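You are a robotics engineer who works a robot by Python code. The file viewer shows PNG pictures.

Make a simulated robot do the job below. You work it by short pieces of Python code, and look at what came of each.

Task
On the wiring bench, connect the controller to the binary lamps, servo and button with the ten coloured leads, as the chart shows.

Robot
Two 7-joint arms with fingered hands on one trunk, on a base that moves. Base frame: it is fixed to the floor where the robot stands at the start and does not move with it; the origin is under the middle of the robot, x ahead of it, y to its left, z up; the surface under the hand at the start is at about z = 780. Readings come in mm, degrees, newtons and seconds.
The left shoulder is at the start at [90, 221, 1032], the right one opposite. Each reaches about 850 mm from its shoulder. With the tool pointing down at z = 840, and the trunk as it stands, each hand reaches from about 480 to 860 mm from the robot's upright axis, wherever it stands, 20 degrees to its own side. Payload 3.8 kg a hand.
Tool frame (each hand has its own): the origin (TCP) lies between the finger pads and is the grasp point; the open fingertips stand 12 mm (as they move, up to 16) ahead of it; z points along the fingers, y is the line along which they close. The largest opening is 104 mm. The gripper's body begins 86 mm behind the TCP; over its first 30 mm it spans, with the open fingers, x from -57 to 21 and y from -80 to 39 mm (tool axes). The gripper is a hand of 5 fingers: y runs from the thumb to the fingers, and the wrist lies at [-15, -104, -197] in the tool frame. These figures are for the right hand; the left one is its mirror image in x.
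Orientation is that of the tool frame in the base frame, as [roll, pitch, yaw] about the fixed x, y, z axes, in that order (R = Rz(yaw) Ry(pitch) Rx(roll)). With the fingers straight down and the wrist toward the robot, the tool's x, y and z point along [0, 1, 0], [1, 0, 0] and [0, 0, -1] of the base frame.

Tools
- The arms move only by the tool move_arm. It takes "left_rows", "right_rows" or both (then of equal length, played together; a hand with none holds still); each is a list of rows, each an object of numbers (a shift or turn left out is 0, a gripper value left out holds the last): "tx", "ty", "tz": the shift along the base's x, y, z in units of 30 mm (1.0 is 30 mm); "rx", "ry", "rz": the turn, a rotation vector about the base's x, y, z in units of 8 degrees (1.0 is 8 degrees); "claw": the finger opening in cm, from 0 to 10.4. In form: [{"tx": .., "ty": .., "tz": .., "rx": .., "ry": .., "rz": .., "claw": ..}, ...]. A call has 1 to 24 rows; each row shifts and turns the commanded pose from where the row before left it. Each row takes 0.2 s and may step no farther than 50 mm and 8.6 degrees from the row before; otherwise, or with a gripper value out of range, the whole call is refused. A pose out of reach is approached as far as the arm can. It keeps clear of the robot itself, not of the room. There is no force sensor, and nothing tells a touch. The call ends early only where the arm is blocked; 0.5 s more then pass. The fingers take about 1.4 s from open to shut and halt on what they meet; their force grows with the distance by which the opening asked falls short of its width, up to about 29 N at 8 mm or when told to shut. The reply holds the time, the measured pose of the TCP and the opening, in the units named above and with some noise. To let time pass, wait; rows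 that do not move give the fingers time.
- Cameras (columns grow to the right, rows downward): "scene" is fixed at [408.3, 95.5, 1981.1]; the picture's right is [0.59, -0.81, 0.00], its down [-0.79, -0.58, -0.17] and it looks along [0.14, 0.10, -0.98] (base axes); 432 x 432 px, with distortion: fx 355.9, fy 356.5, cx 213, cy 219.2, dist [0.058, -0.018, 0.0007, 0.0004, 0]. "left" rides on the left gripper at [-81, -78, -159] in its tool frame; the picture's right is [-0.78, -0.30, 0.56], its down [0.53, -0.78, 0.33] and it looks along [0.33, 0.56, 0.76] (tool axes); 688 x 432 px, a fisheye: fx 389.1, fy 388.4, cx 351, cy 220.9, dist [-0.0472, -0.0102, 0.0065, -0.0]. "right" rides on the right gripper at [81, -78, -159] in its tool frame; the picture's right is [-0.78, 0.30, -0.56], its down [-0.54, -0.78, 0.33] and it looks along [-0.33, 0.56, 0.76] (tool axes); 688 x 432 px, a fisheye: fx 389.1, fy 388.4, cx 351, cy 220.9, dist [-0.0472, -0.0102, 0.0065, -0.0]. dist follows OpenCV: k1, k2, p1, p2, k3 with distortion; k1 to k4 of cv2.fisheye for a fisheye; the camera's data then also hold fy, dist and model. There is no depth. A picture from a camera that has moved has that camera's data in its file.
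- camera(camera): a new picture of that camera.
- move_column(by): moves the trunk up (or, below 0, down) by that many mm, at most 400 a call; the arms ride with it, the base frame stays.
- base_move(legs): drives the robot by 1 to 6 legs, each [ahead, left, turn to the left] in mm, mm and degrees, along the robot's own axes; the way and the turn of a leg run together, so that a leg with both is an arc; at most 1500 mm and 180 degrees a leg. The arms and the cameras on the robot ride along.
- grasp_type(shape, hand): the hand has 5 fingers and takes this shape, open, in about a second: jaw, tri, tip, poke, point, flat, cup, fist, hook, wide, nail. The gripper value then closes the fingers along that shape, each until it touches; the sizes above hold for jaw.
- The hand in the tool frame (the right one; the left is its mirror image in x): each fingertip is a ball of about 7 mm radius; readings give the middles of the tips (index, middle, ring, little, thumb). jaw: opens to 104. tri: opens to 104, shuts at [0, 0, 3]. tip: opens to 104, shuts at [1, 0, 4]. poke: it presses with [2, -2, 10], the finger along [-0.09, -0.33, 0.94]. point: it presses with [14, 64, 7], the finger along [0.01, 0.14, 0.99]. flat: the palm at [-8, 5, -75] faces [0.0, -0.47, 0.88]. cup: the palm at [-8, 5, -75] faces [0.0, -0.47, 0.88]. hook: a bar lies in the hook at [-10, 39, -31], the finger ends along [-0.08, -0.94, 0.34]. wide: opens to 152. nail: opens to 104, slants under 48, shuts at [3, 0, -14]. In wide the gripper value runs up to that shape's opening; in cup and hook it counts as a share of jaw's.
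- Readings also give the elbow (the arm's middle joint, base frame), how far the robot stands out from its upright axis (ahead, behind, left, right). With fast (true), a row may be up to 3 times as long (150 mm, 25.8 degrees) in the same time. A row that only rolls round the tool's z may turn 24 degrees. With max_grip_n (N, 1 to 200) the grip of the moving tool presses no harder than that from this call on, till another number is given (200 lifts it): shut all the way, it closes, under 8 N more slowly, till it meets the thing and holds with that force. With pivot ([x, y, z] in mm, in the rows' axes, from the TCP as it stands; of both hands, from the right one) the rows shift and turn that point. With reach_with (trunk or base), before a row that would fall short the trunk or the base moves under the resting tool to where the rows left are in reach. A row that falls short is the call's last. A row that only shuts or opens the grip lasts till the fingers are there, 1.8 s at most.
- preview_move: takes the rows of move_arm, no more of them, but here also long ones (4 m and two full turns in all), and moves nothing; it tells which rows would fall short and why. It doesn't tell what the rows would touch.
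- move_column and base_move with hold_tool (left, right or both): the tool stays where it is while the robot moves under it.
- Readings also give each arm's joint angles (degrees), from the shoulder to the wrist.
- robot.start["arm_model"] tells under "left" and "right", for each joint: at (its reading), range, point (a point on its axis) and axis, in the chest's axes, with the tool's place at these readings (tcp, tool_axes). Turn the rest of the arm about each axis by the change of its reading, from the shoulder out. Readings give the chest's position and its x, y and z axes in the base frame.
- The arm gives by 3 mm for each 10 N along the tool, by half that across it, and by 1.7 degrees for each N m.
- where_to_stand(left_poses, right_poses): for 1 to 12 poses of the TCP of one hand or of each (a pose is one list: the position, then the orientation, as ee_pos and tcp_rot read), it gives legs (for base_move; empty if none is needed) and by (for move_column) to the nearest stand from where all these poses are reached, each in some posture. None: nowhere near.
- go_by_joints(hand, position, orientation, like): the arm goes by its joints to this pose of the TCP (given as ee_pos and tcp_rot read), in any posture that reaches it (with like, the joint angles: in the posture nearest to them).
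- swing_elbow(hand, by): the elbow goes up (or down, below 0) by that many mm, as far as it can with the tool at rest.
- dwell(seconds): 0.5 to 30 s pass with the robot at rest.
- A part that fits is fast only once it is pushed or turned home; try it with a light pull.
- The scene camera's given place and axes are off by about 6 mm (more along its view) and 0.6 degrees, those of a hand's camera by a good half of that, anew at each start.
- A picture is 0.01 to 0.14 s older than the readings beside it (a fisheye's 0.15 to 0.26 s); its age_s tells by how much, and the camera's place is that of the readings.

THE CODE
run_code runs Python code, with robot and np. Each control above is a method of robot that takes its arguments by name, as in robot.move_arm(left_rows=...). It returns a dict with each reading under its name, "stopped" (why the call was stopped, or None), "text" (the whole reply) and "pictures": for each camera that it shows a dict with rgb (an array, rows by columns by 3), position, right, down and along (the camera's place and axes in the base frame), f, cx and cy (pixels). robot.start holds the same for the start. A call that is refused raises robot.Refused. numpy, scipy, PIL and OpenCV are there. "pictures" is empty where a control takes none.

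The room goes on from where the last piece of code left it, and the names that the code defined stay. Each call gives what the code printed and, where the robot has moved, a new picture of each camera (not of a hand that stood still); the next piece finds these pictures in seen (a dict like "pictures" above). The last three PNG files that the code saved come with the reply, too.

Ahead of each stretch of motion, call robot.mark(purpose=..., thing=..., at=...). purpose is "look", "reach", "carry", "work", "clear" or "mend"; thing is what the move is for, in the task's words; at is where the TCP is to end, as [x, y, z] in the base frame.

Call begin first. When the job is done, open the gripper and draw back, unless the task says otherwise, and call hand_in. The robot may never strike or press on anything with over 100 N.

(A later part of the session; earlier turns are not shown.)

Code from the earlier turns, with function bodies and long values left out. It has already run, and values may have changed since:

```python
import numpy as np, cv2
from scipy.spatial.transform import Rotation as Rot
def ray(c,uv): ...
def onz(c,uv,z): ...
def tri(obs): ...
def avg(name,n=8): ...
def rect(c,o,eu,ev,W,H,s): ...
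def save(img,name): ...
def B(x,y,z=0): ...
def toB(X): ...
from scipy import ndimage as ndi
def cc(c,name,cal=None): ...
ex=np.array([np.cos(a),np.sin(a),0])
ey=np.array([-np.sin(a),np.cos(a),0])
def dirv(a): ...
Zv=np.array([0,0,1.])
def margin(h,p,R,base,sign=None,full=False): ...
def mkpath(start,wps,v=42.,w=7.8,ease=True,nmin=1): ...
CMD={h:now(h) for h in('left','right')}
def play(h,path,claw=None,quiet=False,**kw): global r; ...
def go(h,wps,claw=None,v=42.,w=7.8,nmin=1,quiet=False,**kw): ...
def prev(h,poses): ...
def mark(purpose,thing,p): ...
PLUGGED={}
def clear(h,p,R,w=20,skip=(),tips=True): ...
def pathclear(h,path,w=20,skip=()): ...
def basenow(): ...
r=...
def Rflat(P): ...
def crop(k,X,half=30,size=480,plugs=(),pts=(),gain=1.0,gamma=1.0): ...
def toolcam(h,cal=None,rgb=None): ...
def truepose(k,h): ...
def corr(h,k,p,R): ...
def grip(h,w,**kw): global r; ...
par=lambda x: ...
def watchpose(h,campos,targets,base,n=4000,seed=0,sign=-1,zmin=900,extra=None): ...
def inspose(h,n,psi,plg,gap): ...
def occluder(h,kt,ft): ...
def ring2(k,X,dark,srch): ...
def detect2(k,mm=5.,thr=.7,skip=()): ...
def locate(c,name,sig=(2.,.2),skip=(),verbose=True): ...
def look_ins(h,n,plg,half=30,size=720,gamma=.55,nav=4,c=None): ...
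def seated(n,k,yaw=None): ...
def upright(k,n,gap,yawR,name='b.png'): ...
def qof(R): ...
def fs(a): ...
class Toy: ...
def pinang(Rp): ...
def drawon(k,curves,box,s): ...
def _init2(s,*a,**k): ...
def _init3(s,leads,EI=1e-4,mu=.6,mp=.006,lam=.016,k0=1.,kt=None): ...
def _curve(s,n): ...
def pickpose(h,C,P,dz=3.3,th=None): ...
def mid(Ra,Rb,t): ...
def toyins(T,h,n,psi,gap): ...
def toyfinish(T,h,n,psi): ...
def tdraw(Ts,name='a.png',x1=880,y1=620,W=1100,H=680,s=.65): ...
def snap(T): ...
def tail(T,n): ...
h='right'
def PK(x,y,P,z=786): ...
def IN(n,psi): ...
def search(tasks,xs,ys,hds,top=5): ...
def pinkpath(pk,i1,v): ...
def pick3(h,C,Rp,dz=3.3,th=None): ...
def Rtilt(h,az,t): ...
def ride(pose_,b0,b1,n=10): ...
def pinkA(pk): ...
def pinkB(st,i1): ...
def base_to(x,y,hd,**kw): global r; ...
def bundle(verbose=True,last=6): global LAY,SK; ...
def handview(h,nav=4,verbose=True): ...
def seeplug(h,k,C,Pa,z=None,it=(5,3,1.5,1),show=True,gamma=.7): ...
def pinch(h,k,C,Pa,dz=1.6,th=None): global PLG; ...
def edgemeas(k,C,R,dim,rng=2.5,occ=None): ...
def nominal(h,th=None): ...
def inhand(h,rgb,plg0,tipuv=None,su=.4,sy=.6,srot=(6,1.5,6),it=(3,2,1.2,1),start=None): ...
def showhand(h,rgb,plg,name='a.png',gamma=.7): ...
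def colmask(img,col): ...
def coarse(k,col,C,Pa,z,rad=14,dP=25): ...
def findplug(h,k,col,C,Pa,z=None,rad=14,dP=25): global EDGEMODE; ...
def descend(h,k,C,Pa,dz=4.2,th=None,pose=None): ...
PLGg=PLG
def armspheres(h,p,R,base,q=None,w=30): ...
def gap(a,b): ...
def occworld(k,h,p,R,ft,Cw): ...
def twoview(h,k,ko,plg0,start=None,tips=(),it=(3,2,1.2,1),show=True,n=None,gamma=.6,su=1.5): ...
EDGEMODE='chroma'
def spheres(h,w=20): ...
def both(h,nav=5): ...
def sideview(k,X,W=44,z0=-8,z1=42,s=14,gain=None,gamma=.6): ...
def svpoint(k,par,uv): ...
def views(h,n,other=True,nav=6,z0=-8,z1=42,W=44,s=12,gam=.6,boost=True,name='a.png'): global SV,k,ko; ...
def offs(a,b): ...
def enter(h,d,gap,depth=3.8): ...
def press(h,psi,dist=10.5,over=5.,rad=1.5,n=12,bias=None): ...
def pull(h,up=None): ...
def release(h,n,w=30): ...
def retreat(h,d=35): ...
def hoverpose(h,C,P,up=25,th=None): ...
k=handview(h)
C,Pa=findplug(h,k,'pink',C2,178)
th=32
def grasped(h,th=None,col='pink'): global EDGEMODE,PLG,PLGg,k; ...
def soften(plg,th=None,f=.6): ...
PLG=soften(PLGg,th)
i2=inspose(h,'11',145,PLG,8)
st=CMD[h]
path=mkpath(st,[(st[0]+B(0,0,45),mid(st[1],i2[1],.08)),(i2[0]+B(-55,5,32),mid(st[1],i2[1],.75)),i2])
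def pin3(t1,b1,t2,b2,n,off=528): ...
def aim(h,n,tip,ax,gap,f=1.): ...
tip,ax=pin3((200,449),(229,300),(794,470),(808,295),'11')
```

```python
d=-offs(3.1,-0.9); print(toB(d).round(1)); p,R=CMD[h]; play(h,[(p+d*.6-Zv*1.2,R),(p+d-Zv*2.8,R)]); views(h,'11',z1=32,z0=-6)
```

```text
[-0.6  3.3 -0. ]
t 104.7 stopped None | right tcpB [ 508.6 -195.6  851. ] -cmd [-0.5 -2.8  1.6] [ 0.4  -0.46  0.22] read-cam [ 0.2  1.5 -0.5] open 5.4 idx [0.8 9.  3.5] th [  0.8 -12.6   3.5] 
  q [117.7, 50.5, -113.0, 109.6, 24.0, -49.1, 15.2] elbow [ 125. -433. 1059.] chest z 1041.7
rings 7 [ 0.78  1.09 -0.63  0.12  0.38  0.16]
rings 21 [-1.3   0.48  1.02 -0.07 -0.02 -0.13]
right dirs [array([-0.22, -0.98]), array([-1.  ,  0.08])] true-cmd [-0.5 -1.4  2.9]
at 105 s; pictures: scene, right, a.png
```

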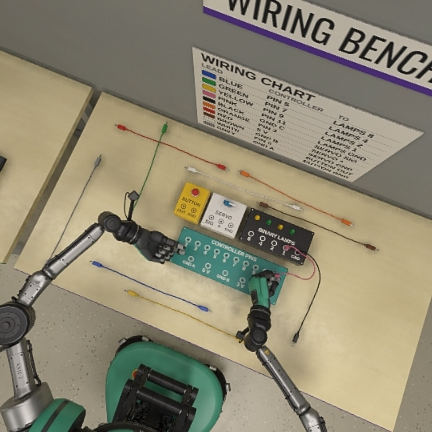

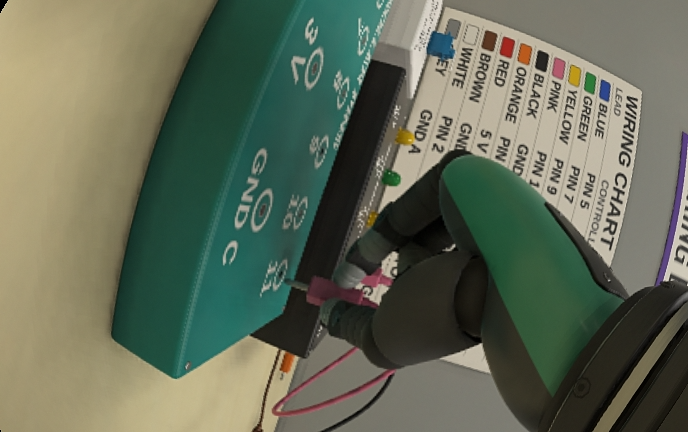

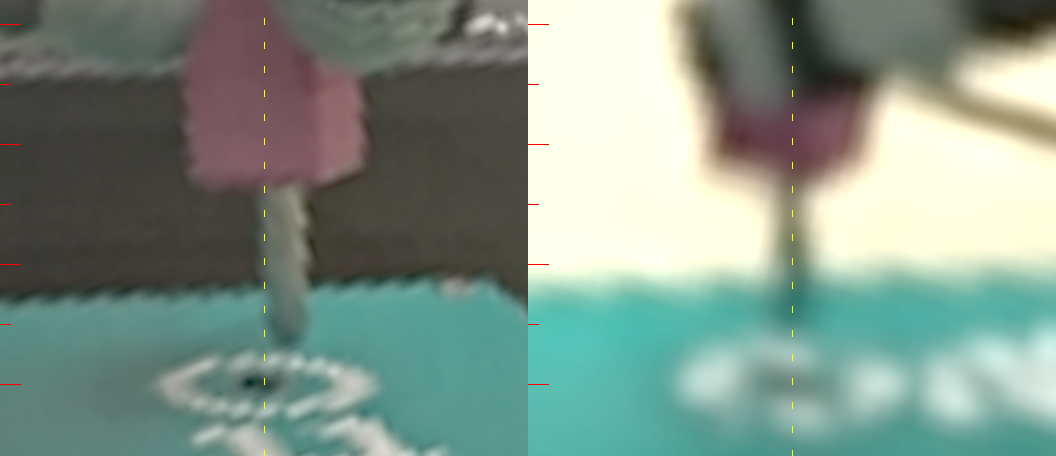

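```python
mark('work','pink lead, plug into PIN 11',CMD[h][0]-Zv*17)
def enter(h,d,gap,depth=3.8):
    p,R=CMD[h]; T=gap+depth; z0=max(gap-1.5,0.3)
    path=[(p+d*.5-Zv*z0*.5,R)] if gap>5 else []
    path+=[(p+d-Zv*z0,R),(p+d-Zv*(z0+T)/2,R),(p+d-Zv*T,R)]; play(h,path)
enter(h,-offs(2.0,0.1),3.1); views(h,'11',z1=36,z0=-6)
```

```text
t 105.6 stopped None | right tcpB [ 508.5 -191.3  843. ] -cmd [-0.9 -0.5  0.6] [ 0.34 -0.4   0.25] read-cam [ 1.  -1.3  1.2] open 5.1 idx [0.8 9.  3.5] th [  0.  -11.9   3.6] 
  q [116.6, 49.9, -112.9, 109.2, 22.7, -49.2, 16.1] elbow [ 127. -430. 1057.] chest z 1041.8
rings 6 [ 1.54  1.73 -1.13  0.13  0.44  0.17]
rings 21 [-1.33  0.52  1.04 -0.06 -0.01 -0.13]
right dirs [array([-0.23, -0.97]), array([-1.  ,  0.08])] true-cmd [-1.  -0.5  3.6]
at 106 s; pictures: scene, right, a.png
```

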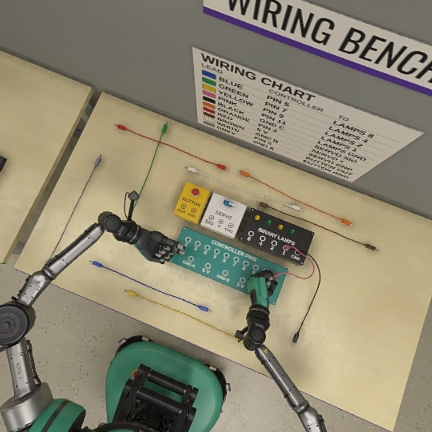

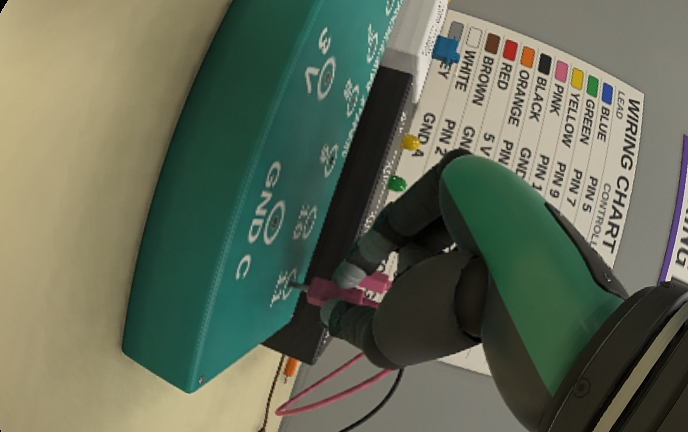

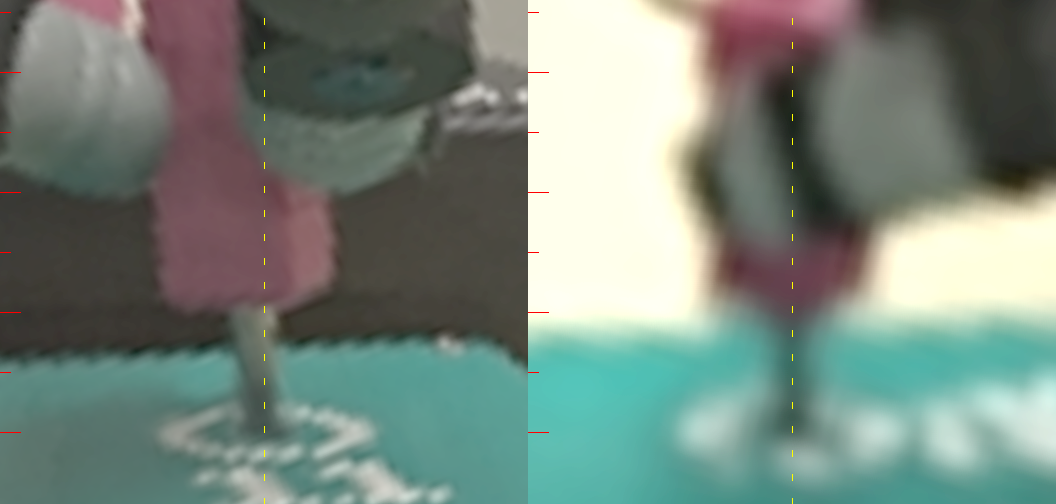

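```python
def press(h,dist=10.5,over=6.,rad=1.4,n=12,bias=None,comp=3.0,caz=None):
    p,R=CMD[h]; path=[]; b=np.zeros(3) if bias is None else bias; caz=252 if caz is None else caz
    for i in range(1,n+1):
        t=i/n; path.append((p+b*min(1,4*t)+dirv(caz+45*i)*rad*min(1,i/3)*(i<n)+dirv(caz)*comp*np.clip((t-.2)/.55,0,1)-Zv*(dist+over)*t,R))
    play(h,path)
press(h,dist=10.5,bias=SV[0][2]*2.2); views(h,'11',z1=36,z0=-6)
```

```text
t 108.2 stopped None | right tcpB [ 507.2 -195.2  832.2] -cmd [-0.7  0.6  6.2] [ 0.16 -0.65  0.19] read-cam [2.1 1.6 1.2] open 5.3 idx [1.3 9.  3.7] th [  0.  -11.9   3.6] 
  q [114.7, 50.2, -112.7, 108.9, 20.3, -49.1, 17.1] elbow [ 128. -432. 1050.] chest z 1042.6
rings 5 [ 3.69  0.34 -0.84 -0.04  0.39  0.15]
rings 21 [-1.87 -0.05  0.83 -0.02  0.04 -0.13]
right dirs [array([-0.22, -0.98]), array([-1.  ,  0.08])] true-cmd [-0.5  1.5  7.9]
at 108 s; pictures: scene, right, a.png
```

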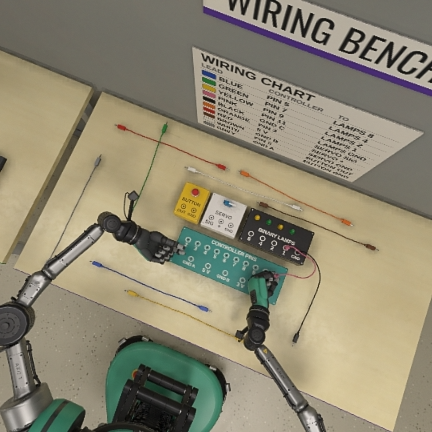

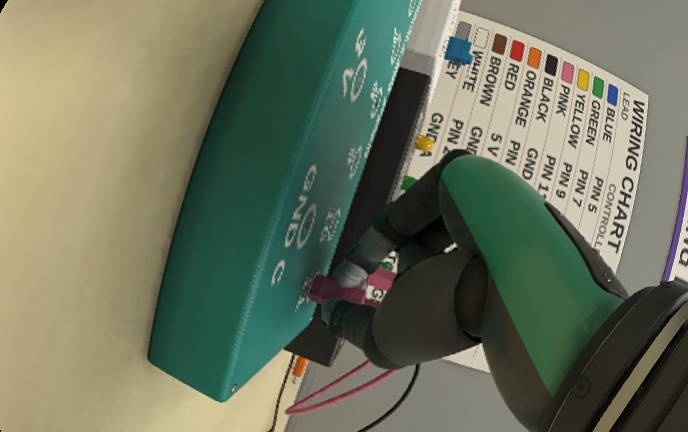

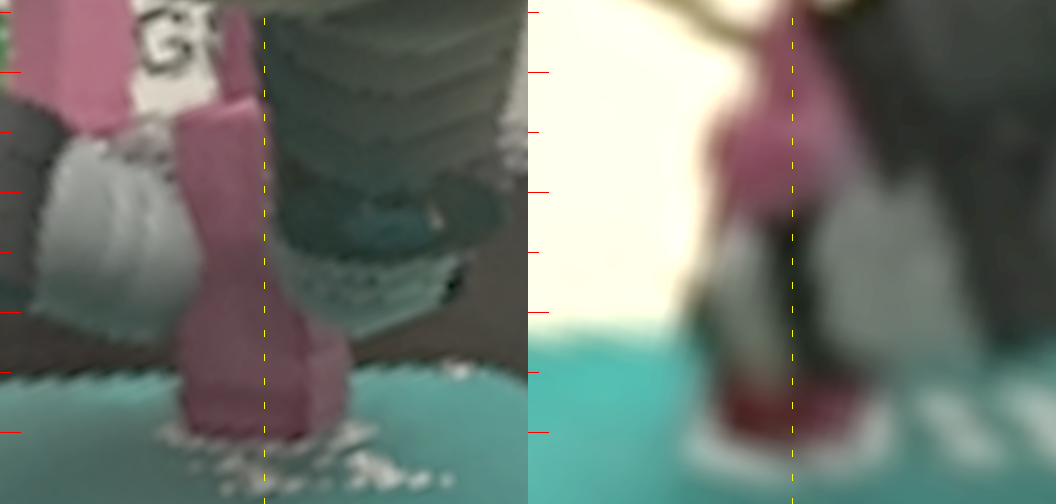

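```python
def bottom(k,n,col):
    im,_=sideview(k,SK[n],20,-6,14,10,gamma=1); d=SK[n]-k['position']; d[2]=0; d/=np.linalg.norm(d)
    im=rect(k,SK[n]-np.cross(d,Zv)*3+Zv*8,np.cross(d,Zv),-Zv,6,14,10).astype(float).mean(1)
    g=np.linalg.norm(ndi.gaussian_filter1d(im,3,axis=0,order=1),axis=1); ref=im[10:30].mean(0); dd=np.linalg.norm(im-ref,axis=1)
    m=colmask(im[:,None].astype(np.uint8),col)[:,0]; i=30
    while i<139 and m[i]: i+=1
    return round(8-i/10,1)
def pulltest(h,n,col):
    b0=bottom(k,n,col); a0=sideview(k,SK[n],30,-5,35,9)[0]; pull(h); views(h,n,other=False,name='b.png',s=9); b1=bottom(k,n,col)
    save(np.hstack([a0,sideview(k,SK[n],30,-5,35,9)[0]]),'b.png'); print('lower edge pressed / pulled',b0,b1); return abs(b1-b0)<.9 and b1<1
def lgap(h,path):
    o='left' if h=='right' else 'right'; bn=basenow(); LS=armspheres(o,*CMD[o],bn,r[o+'_joint angles']); return round(min(gap(armspheres(h,p,R,bn),LS) for p,R in path))
def check(h,path,skip=(),w=30):
    print('rows',len(path),'clear',pathclear(h,path,w,skip),'other arm',lgap(h,path),'margin',min(int(margin(h,p,R,basenow(),-1)) for p,R in path)); o=prev(h,path if len(path)<=24 else path[::-2][::-1]); return 'every row' in o['text']
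ok=pulltest(h,'11','pink')
C=B(283.9,211.5,786); Pa=90; hv=hoverpose(h,C,Pa); rt=retreat(h)
path=mkpath(CMD[h],[rt,(B(370,-60,895),mid(rt[1],hv[1],.4)),(hv[0]+B(5,-35,35),mid(rt[1],hv[1],.92)),hv])
if check(h,path) and ok:
    PLUGGED['11']='pink'; mark('clear','pink lead, plug in PIN 11',rt[0]); grip(h,30)
    mark('reach','yellow lead, first plug',pickpose(h,C,Pa)[0]); play(h,path)
    k=handview(h); C,Pa=findplug(h,k,'yellow',C,Pa)
```

```text
t 109.0 stopped None | right tcpB [ 507.6 -196.3  835. ] -cmd [-1.  -2.7 -2.2] [0.18 0.07 0.05] read-cam [ 1.2  0.6 -0.8] open 5.4 idx [1.3 9.  3.7] th [  2.2 -11.8   2.5] 
  q [117.6, 50.2, -114.5, 109.6, 22.3, -49.0, 17.1] elbow [ 128. -435. 1058.] chest z 1040.0
rings 6 [-1.73 -0.65 -0.79  0.04  0.29  0.11]
right dirs [array([-0.22, -0.98])] true-cmd [-1.4 -0.8 -2. ]
lower edge pressed / pulled -0.7 -0.8
rows 17 clear (23.1, 'ctrl', 0, 0) other arm 76 margin 18
every row is in reach
t 110.8 stopped None | right tcpB [ 510.  -196.2  836.1] -cmd [ 1.4 -2.6 -1.1] [ 0.1  -0.14 -0.01] read-cam [-1.2 -0.1  1.4] open 28.9 idx [ 0.2 23.9  5. ] th [  0.5 -23.    3. ] 
  q [117.7, 50.1, -114.5, 109.6, 22.6, -49.2, 16.9] elbow [ 128. -431. 1058.] chest z 1039.3
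t 114.7 stopped None | right tcpB [275.8 203.8 818.6] -cmd [-1.6 -2.1  1.9] [-0.44  0.12 -0.03] read-cam [ 1.9 -0.  -0.3] open 28.9 idx [ 0.2 23.9  5. ] th [  0.5 -23.    3. ] 
  q [94.0, 11.0, -90.9, 112.1, 31.7, -70.9, 120.5] elbow [ 206. -251.  969.] chest z 1040.6
rings 13 [ 0.77  0.2  -0.34 -0.1   0.13 -0.09]
plug [284.7 210.3  90.7] [0.07 0.12 0.58] 0.28 75
at 115 s; pictures: scene, right, b.png, a.png
```

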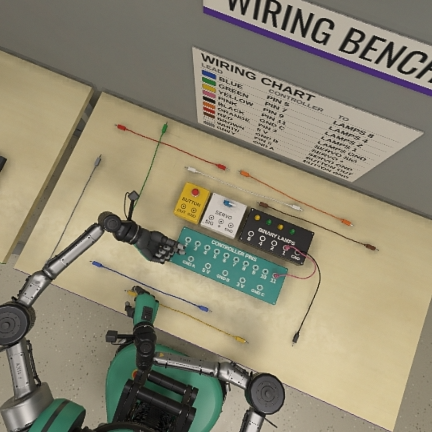

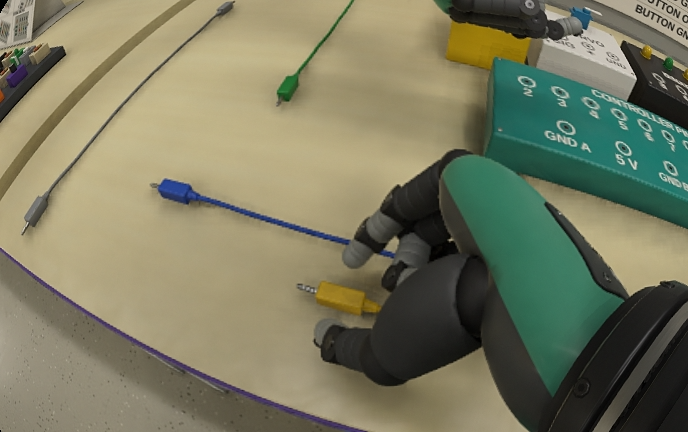

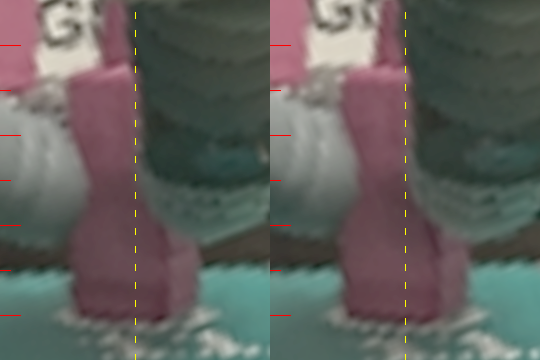

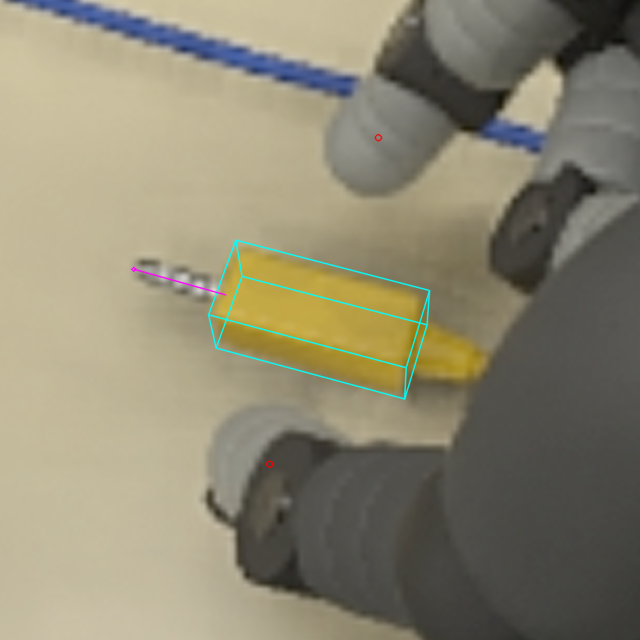

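```python
descend(h,k,C,Pa); grip(h,0,max_grip_n=20); grasped(h,None,'yellow')
def ypath(st,i1,v):
    if v==0: return mkpath(st,[(st[0]+B(0,-5,45),st[1]),(B(400,-50,905),mid(st[1],i1[1],.6)),(i1[0]+B(-45,25,10),i1[1]),i1])
    return mkpath(st,[(st[0]+B(0,-8,45),st[1]),(B(300,0,990),mid(st[1],i1[1],.4)),(B(440,-100,950),mid(st[1],i1[1],.8)),(i1[0]+B(-45,25,10),i1[1]),i1])
out=[]
for v in(0,1):
  for kw in(dict(EI=1.1e-4,k0=1.1,mu=.35,mp=.004),dict(EI=1.1e-4,k0=1.1)):
    T=Toy({'yellow':(284,211,90),'blue':(326,358,90)},**kw); T.wait(.2); pk=pickpose(h,B(284,211,786),90); T.grab('yellowA',h,*pk); tr=[]
    i1=toyins(T,h,'L2',128,8); path=ypath(pk,i1,v); T.run(path); T.wait(.5); print(v,len(path),tail(T,'yellowB'),tail(T,'blueB'))
```

```text
t 116.3 stopped None | right tcpB [285.3 204.9 791. ] -cmd [-1.1 -2.2  0.1] [-0.14  0.   -0.2 ] read-cam [ 1.2 -0.2  1.5] open 31.0 idx [-0.3 22.6  3.9] th [  0.5 -23.    3. ] 
  q [91.2, 11.4, -92.7, 109.5, 28.0, -67.0, 120.2] elbow [ 202. -256.  953.] chest z 1040.6
t 118.2 stopped None | right tcpB [285.4 205.  790.9] -cmd [-1.  -2.2 -0. ] [-0.14  0.01 -0.21] read-cam [ 1.1 -0.3  1.5] open 10.6 idx [1.2 9.8 4. ] th [  0.3 -12.2   2.1] 
  q [91.2, 11.4, -92.7, 109.4, 28.0, -67.0, 120.2] elbow [ 202. -253.  954.] chest z 1040.6
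rings 11 [-0.76 -0.48 -1.77  0.02  0.19  0.14]
inhand [-1.4  0.4 -0.  -6.6  0.1  4.5] res 0.14 30
plug [284.3 210.3 787. ] tips z 790.2 791.1
0 17 (array([ 292., -185.,  786.]), np.float64(183.0), np.float64(-0.0)) (array([326., -23., 786.]), np.float64(270.0), np.float64(0.0))
0 17 (array([ 285., -167.,  786.]), np.float64(181.0), np.float64(-0.0)) (array([326., -23., 786.]), np.float64(270.0), np.float64(0.0))
1 19 (array([ 294., -185.,  786.]), np.float64(179.0), np.float64(-0.0)) (array([326., -23., 786.]), np.float64(270.0), np.float64(0.0))
1 19 (array([ 288., -152.,  786.]), np.float64(175.0), np.float64(-0.0)) (array([326., -23., 786.]), np.float64(270.0), np.float64(0.0))
at 118 s; pictures: scene, right, a.png
```

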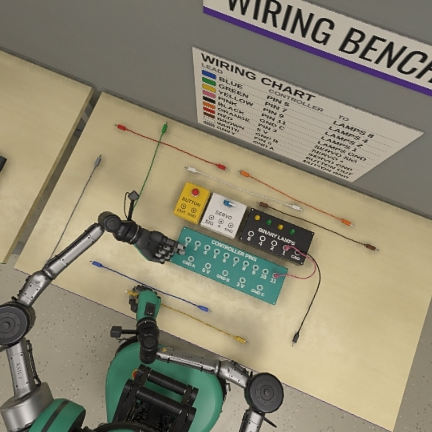

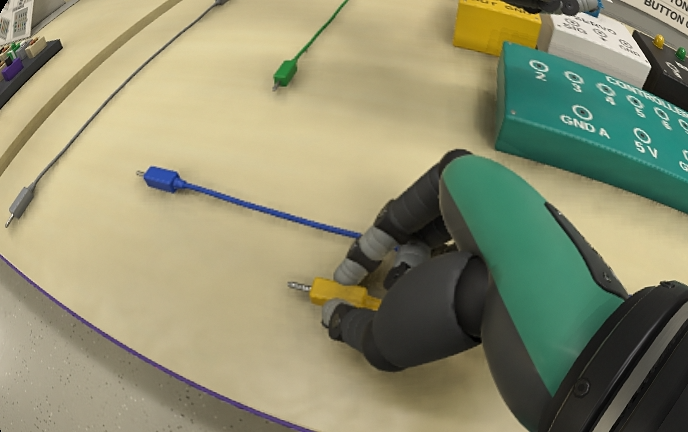

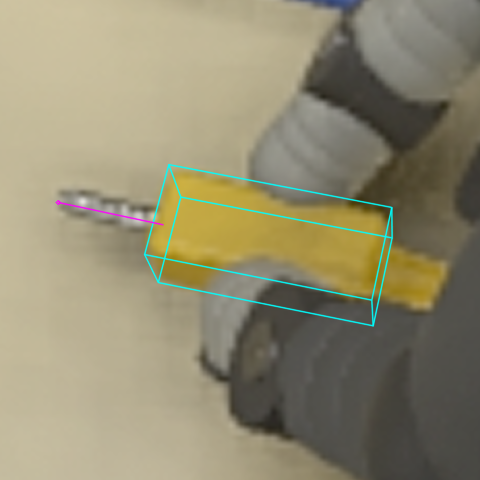

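```python
def hovins(h,n,psi,gap=8,th=None,f=.2):
    p,R=inspose(h,n,psi,soften(PLGg,th,f),gap); return p-(B(-1.3,-1.2,1.8) if h=='right' else 0),R
i1=hovins(h,'L2',128); path=ypath(CMD[h],i1,0)
if check(h,path[1:],w=12):
    mark('carry','yellow lead, first plug to LAMPS 2',i1[0]); play(h,path); views(h,'L2')
```

```text
rows 16 clear (22.5, 'plugL1', 5, 15) other arm 58 margin 26
every row is in reach
t 122.2 stopped None | right tcpB [ 604.9 -150.7  874.6] -cmd [ 0.5 -0.5  0.5] [0.03 0.05 0.24] read-cam [-0.9 -0.8  1.2] open 9.3 idx [1.2 9.8 4. ] th [ -0.6 -10.5   2.6] 
  q [115.1, 24.9, -108.3, 76.5, 36.4, -55.7, 20.5] elbow [ 193. -320. 1066.] chest z 1043.6
rings 7 [ 1.08  0.89 -0.81  0.02  0.14 -0.02]
rings 21 [-1.24  0.15  1.26 -0.04 -0.03 -0.16]
right dirs [array([-0.49, -0.87]), array([-0.99, -0.13])] true-cmd [-0.4 -0.4  1.9]
at 126 s; pictures: scene, right, a.png
```

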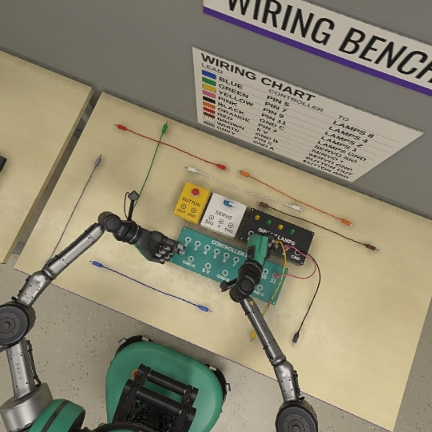

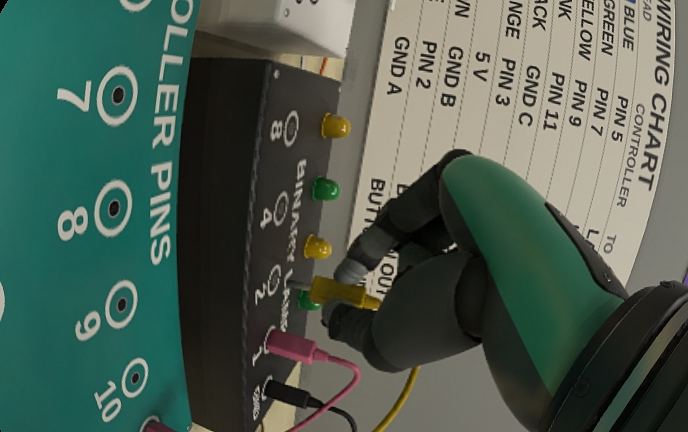

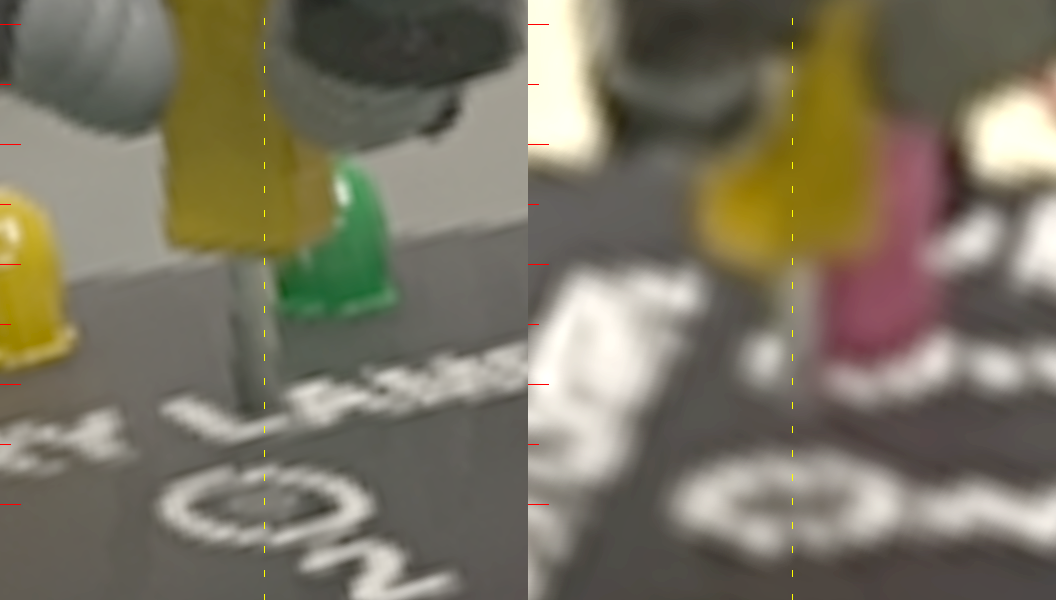

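```python
mark('work','yellow lead, plug into LAMPS 2',CMD[h][0]-Zv*21)
enter(h,-offs(-0.6,0.0),7.2,4.2); views(h,'L2',z1=36,z0=-6)
```

```text
t 127.5 stopped None | right tcpB [ 602.6 -151.4  862.7] -cmd [-2.  -0.4 -0.1] [ 0.15 -0.2   0.13] read-cam [1.8 0.8 0.8] open 11.2 idx [0.8 9.8 2.9] th [  0.  -11.8   2.2] 
  q [114.7, 24.6, -110.0, 76.7, 35.3, -55.0, 22.8] elbow [ 197. -319. 1065.] chest z 1043.5
rings 7 [ 0.95  0.23 -0.95  0.05  0.12 -0.06]
rings 20 [-1.39  0.23  1.22 -0.03 -0.03 -0.16]
right dirs [array([-0.49, -0.87]), array([-0.99, -0.13])] true-cmd [-1.5  0.2  1.5]
at 128 s; pictures: scene, right, a.png
```

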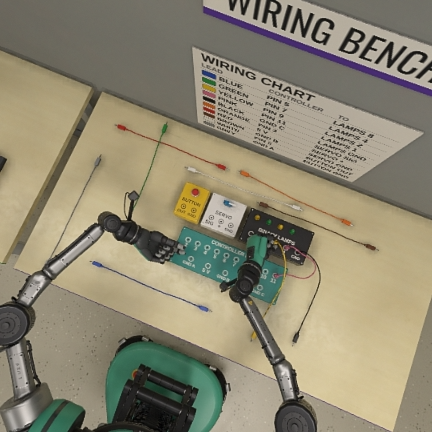

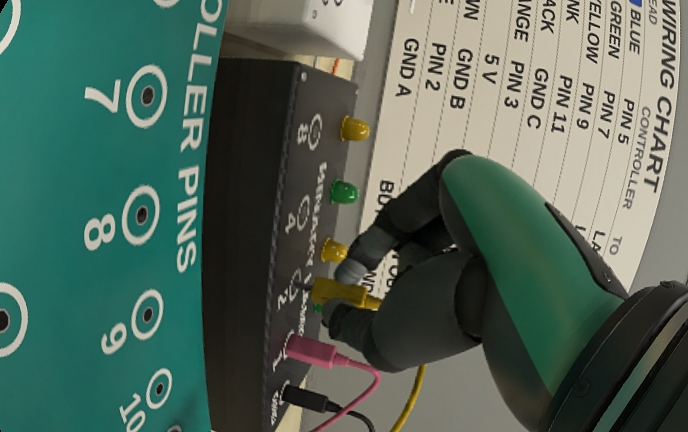

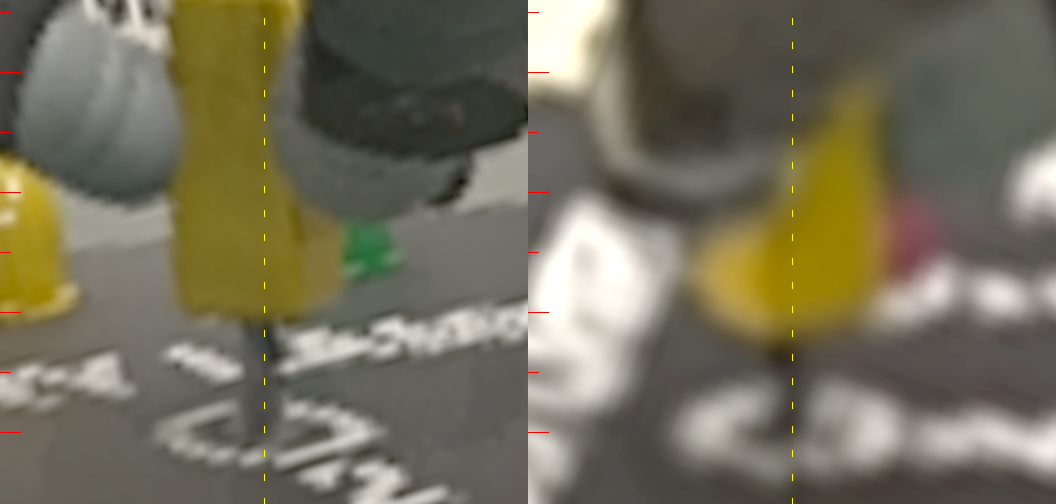

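```python
def seat(h,n,col,dist=10.3,bias=None,other=False,**kw):
    press(h,dist=dist,bias=bias,**kw); views(h,n,other=other,name='b.png',z1=36,z0=-6); b=bottom(k,n,col); print('lower edge',b)
    return pulltest(h,n,col) if b<0.3 else False
def sceneplug(col,uv,P,z=786,rad=16,dP=40,name='a.png'):
    ks=cc(avg('scene',6),'scene'); C=onz(ks,np.array(uv,float),z) if len(uv)==2 else np.array(uv); C,Pa=coarse(ks,col,C,P,z,rad,dP); print('scene plug',toB(C).round(0),Pa)
    if name: b=toB(C); im=rect(ks,B(b[0]+130,b[1]+110,z),-ey,-ex,220,200,2.2).copy(); t=toB(dirv(Pa)); cv2.line(im,(242,286),(int(242-t[1]*62),int(286-t[0]*62)),(255,0,255),1); save(im,name)
    return C,Pa
ok=seat(h,'L2','yellow',bias=SV[0][2]*.5); print(ok)
C,Pa=sceneplug('yellow',(253,335),175)
for th in(36,32): print(th,clear(h,*pickpose(h,C,Pa,4,th),30,tips=False)[:2])
```

```text
t 130.3 stopped None | right tcpB [ 603.1 -154.4  852.6] -cmd [-0.3 -0.1  6.2] [ 0.03 -0.62  0.21] read-cam [ 1.5  2.4 -0.1] open 9.9 idx [0.  9.5 3.2] th [  0.4 -10.7   2. ] 
  q [113.2, 25.0, -110.0, 76.6, 33.0, -54.4, 24.2] elbow [ 195. -321. 1054.] chest z 1044.1
rings 7 [ 2.65 -0.55 -1.27  0.14  0.21  0.15]
right dirs [array([-0.48, -0.88])] true-cmd [-0.3  1.8  6.2]
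lower edge -1.0
t 131.2 stopped None | right tcpB [ 603.4 -152.8  854.3] -cmd [-0.5 -0.6 -1.6] [ 0.21 -0.07  0.32] read-cam [ 0.6 -1.7 -0.8] open 9.8 idx [0.  9.5 3.2] th [  1.  -11.3   1.8] 
  q [113.6, 25.0, -109.6, 76.7, 34.1, -54.7, 23.1] elbow [ 195. -323. 1060.] chest z 1043.1
rings 7 [-1.78 -0.03 -0.52  0.06  0.13  0.01]
right dirs [array([-0.48, -0.88])] true-cmd [-0.9 -0.2 -2.1]
lower edge pressed / pulled -1.0 -1.0
True
scene plug [ 314. -206.  786.] 172.5
36 [(9.2, 'table', 15), (15.3, 'ctrl', 17)]
32 [(13.1, 'table', 13), (19.5, 'ctrl', 17)]
at 131 s; pictures: scene, right, b.png, a.png
```

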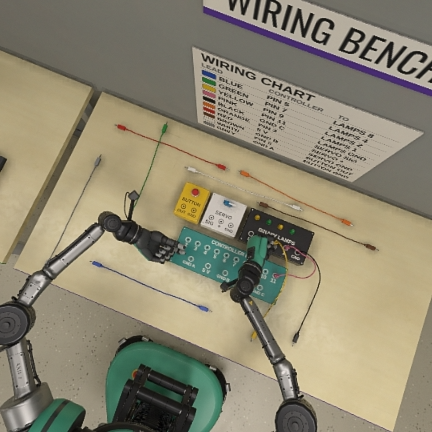

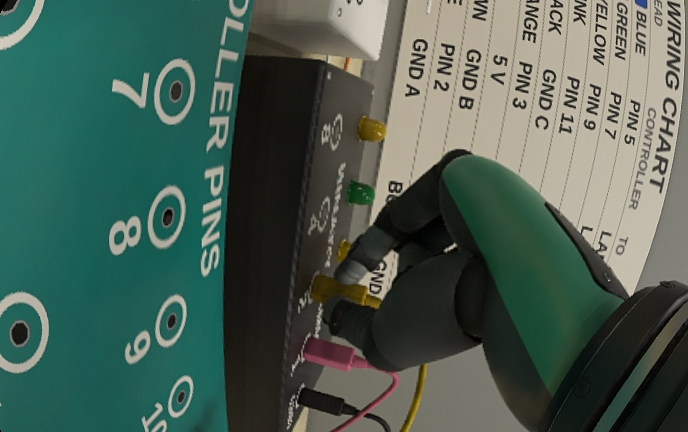

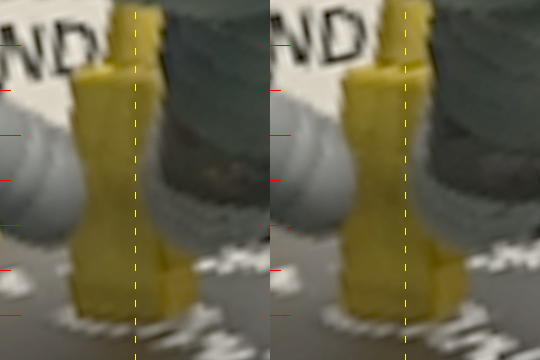

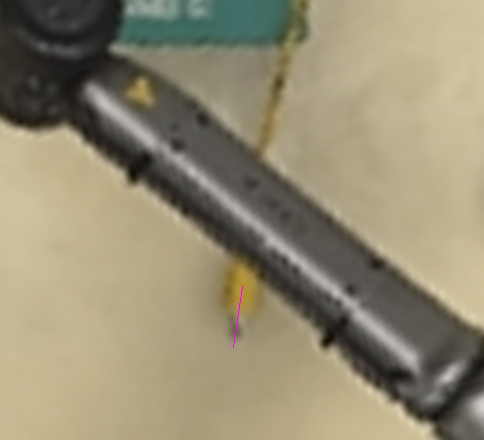

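```python
def leave_to(h,n,col,via,hv,thing,w=30):
    rt=retreat(h); path=mkpath(CMD[h],[rt]+[(p,mid(rt[1],hv[1],t)) for p,t in via]+[hv])
    if not check(h,path,skip=(n,)): return False
    PLUGGED[n]=col; mark('clear',f'{col} lead, plug in socket {n}',rt[0]); grip(h,w)
    mark('reach',thing,hv[0]-Zv*25); return play(h,path)
hv=hoverpose(h,C,Pa,26)
if leave_to(h,'L2','yellow',[(B(440,-110,915),.45),(hv[0]+B(-8,12,38),.92)],hv,'yellow lead, second plug'):
    k=handview(h); C,Pa=findplug(h,k,'yellow',C,Pa); print(clear(h,*pickpose(h,C,Pa,4),30,tips=False)[:2])
```

```text
rows 15 clear (24.9, 'lamps', 0, 0) other arm 123 margin 24
every row is in reach
t 132.8 stopped None | right tcpB [ 603.5 -154.2  854.9] -cmd [-0.4 -2.  -1. ] [ 0.01 -0.1   0.16] read-cam [1.8 0.1 0.6] open 31.7 idx [ 0.2 23.   3.5] th [ -0.4 -23.7   3.3] 
  q [113.7, 25.1, -109.6, 76.7, 34.2, -54.8, 23.1] elbow [ 195. -323. 1060.] chest z 1043.9
t 136.3 stopped None | right tcpB [ 319.2 -216.2  816.4] -cmd [ 0.3 -2.3 -1.3] [ 0.3  -0.01 -0.28] read-cam [ 1.1 -0.   0.3] open 32.0 idx [ 0.2 23.   3.5] th [ -0.4 -23.7   3.3] 
  q [98.9, 52.2, -89.6, 75.1, 136.5, -91.3, -49.5] elbow [ 120. -435. 1010.] chest z 1043.7
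rings 17 [-1.99  0.29 -0.38  0.38  0.43  0.17]
plug [ 316.3 -205.3  177. ] [0.12 0.06 0.49] 0.39 76
[(9.2, 'table', 15), (13.8, 'ctrl', 17)]
at 136 s; pictures: scene, right, a.png
```

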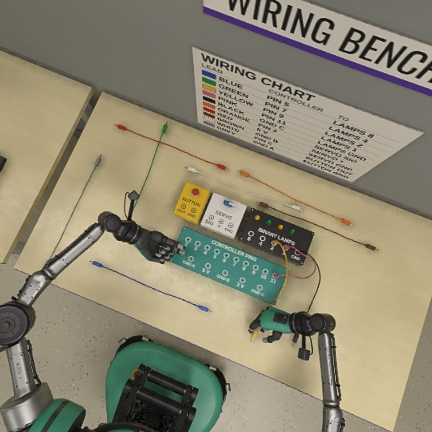

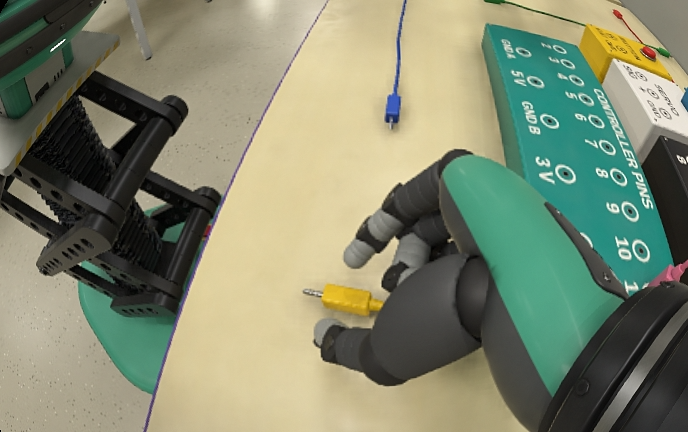

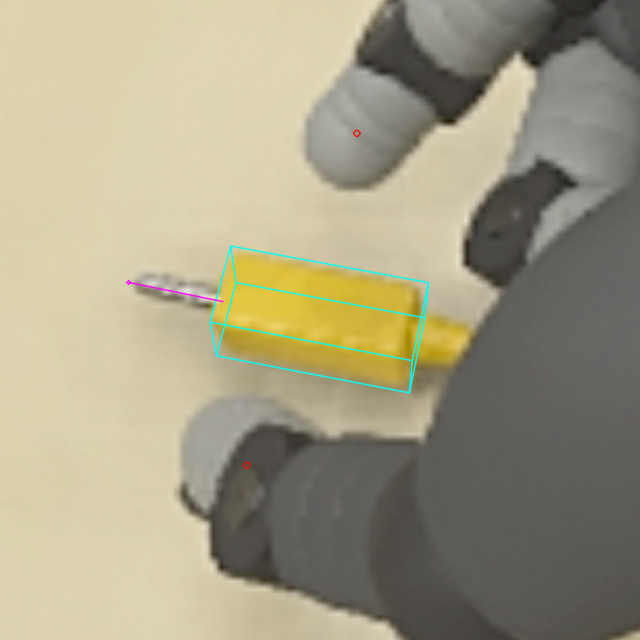

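```python
def sound(h):
    ft=np.array(r[h+'_fingertips']); d=ft[0]-ft[4]; ok=19<d[1]<24.5 and abs(d[0])<4.2 and abs(d[2])<4 and np.abs(inhand.x[:2]).max()<4; print('sound',ok,d.round(1)); return ok
def carry2(h,n,psi,thing,th=None,**kw):
    i2=hovins(h,n,psi,8,th); st=CMD[h]; d=st[0]-i2[0]; d[2]=0; d/=np.linalg.norm(d)
    path=mkpath(st,[(st[0]+B(0,0,45),mid(st[1],i2[1],.08)),(i2[0]+d*55+Zv*32,mid(st[1],i2[1],.75)),i2])
    if check(h,path[2:],w=12): mark('carry',thing,i2[0]); play(h,path); views(h,n,**kw)
descend(h,k,C,Pa); grip(h,0,max_grip_n=20); grasped(h,None,'yellow')
if sound(h): carry2(h,'9',145,'yellow lead, second plug to PIN 9')
```

```text
t 137.5 stopped None | right tcpB [ 322.4 -205.9  791.5] -cmd [-0.2 -1.4 -0.3] [ 0.26 -0.13 -0.38] read-cam [ 0.3 -1.1 -0. ] open 32.0 idx [ 0.2 23.   3.5] th [ -0.4 -23.7   3.3] 
  q [96.8, 47.2, -89.9, 70.6, 134.4, -93.2, -53.6] elbow [ 136. -417.  994.] chest z 1043.7
t 138.6 stopped None | right tcpB [ 322.3 -205.9  791.2] -cmd [-0.3 -1.5 -0.7] [ 0.22 -0.16 -0.35] read-cam [ 0.3 -1.1  0. ] open 18.0 idx [ 0.6 10.9  1.6] th [ -0.1 -10.6   0.7] 
  q [96.8, 47.2, -89.9, 70.7, 134.3, -93.2, -53.6] elbow [ 136. -417.  994.] chest z 1043.7
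rings 15 [-1.51 -0.07  0.75  0.2   0.23  0.16]
inhand [-0.8 -1.4 -0.  -4.8  0.1  4. ] res 0.24 34
plug [ 316.6 -203.2  785.5] tips z 790.2 790.6
sound True [ 0.7 21.5  0.9]
rows 12 clear (29.6, 'ctrl', 0, 11) other arm 142 margin 32
every row is in reach
t 142.1 stopped None | right tcpB [ 507.7 -129.2  855.4] -cmd [-0.4 -1.6  0.5] [ 0.53 -0.03  0.34] read-cam [-0.1 -1.  -0.1] open 10.1 idx [1.1 9.8 2.7] th [-2.6 -9.8  2.1] 
  q [107.6, 44.1, -99.7, 107.2, 25.9, -54.2, 15.3] elbow [ 148. -406. 1037.] chest z 1043.7
rings 9 [ 1.07  0.13 -1.51  0.19  0.06  0.16]
rings 19 [-1.38  0.43  0.72 -0.02  0.02 -0.13]
right dirs [array([-0.2 , -0.98]), array([-1.  ,  0.09])] true-cmd [-1.4 -0.   1.5]
at 142 s; pictures: scene, right, a.png
```

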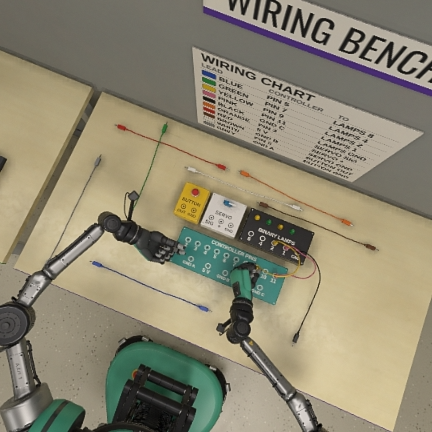

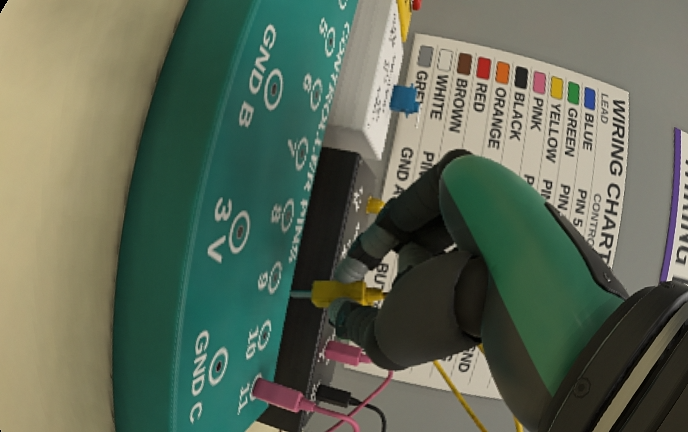

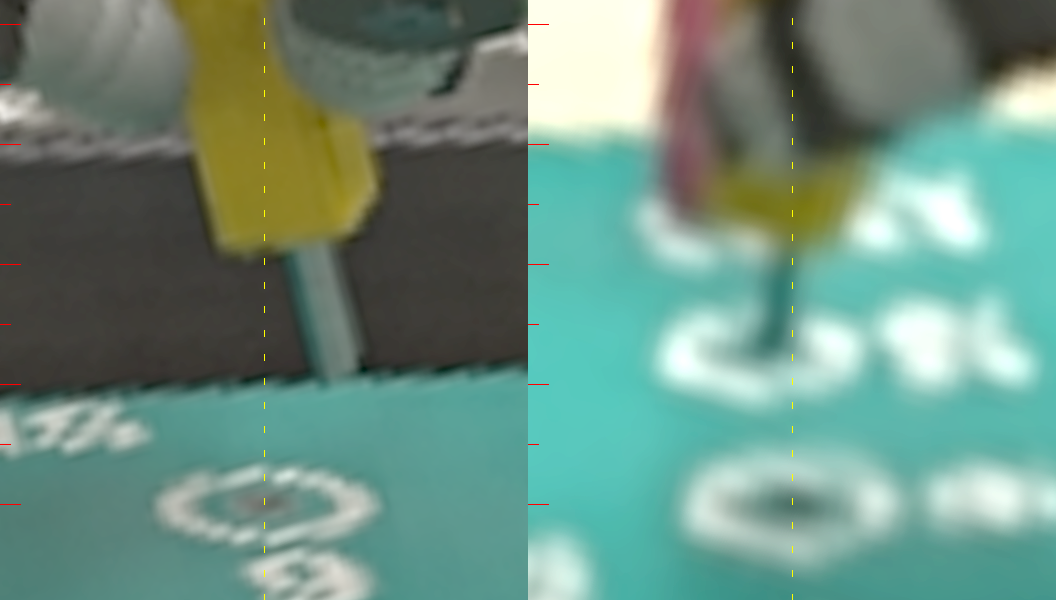

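```python
for i in range(2):
    r=robot.dwell(seconds=0.8); print(r['right_fingertips'][0],r['right_fingertips'][4],r['right_opening'])
views(h,'9')
```

```text
[1.1, 9.8, 2.7] [-2.6, -9.8, 2.1] 10.1
[1.1, 9.8, 2.7] [-2.6, -9.8, 2.1] 10.1
rings 9 [ 0.18  1.09 -0.77  0.21  0.21  0.18]
rings 20 [-1.1  -0.01  0.85 -0.03  0.02 -0.14]
right dirs [array([-0.2 , -0.98]), array([-1.  ,  0.09])] true-cmd [-0.7 -1.1  1.2]
at 144 s; pictures: scene, a.png
```

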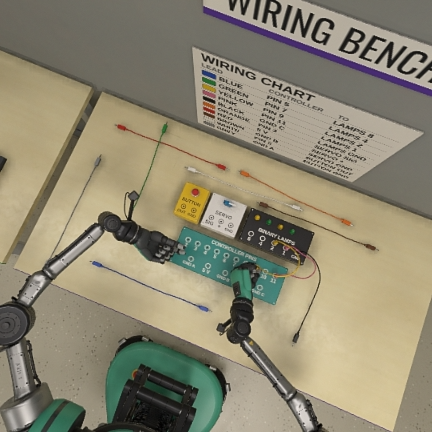

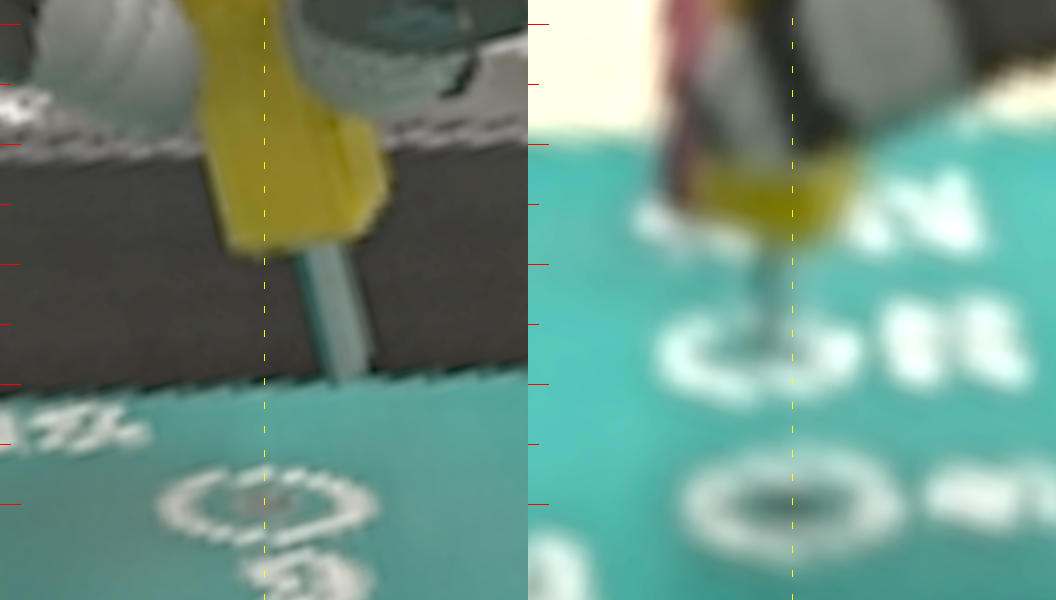

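```python
tip,ax=pin3((356,396),(326,245),(762,375),(771,255),'9'); aim(h,'9',tip,ax,3.5,.75); views(h,'9',z1=36,z0=-6)
```

```text
tip-socket [ 1.78 -8.31  8.01] axis [ 0.05  -0.206 -0.977] tilt 12.3
t 145.1 stopped None | right tcpB [ 507.4 -124.6  850.8] -cmd [-0.2 -0.1 -1.1] [0.3  0.05 0.  ] read-cam [ 1.2  0.6 -0.2] open 10.1 idx [1.1 9.8 2.7] th [-2.6 -9.8  2.1] 
  q [105.4, 46.3, -96.9, 106.8, 28.2, -49.2, 19.1] elbow [ 140. -413. 1022.] chest z 1043.7
rings 11 [ 0.2   0.3  -0.55 -0.03  0.2  -0.36]
rings 19 [-1.07  0.33  0.96 -0.01  0.01 -0.15]
right dirs [array([-0.2 , -0.98]), array([-1.  ,  0.09])] true-cmd [-0.4 -0.4  0.7]
at 145 s; pictures: scene, right, a.png
```

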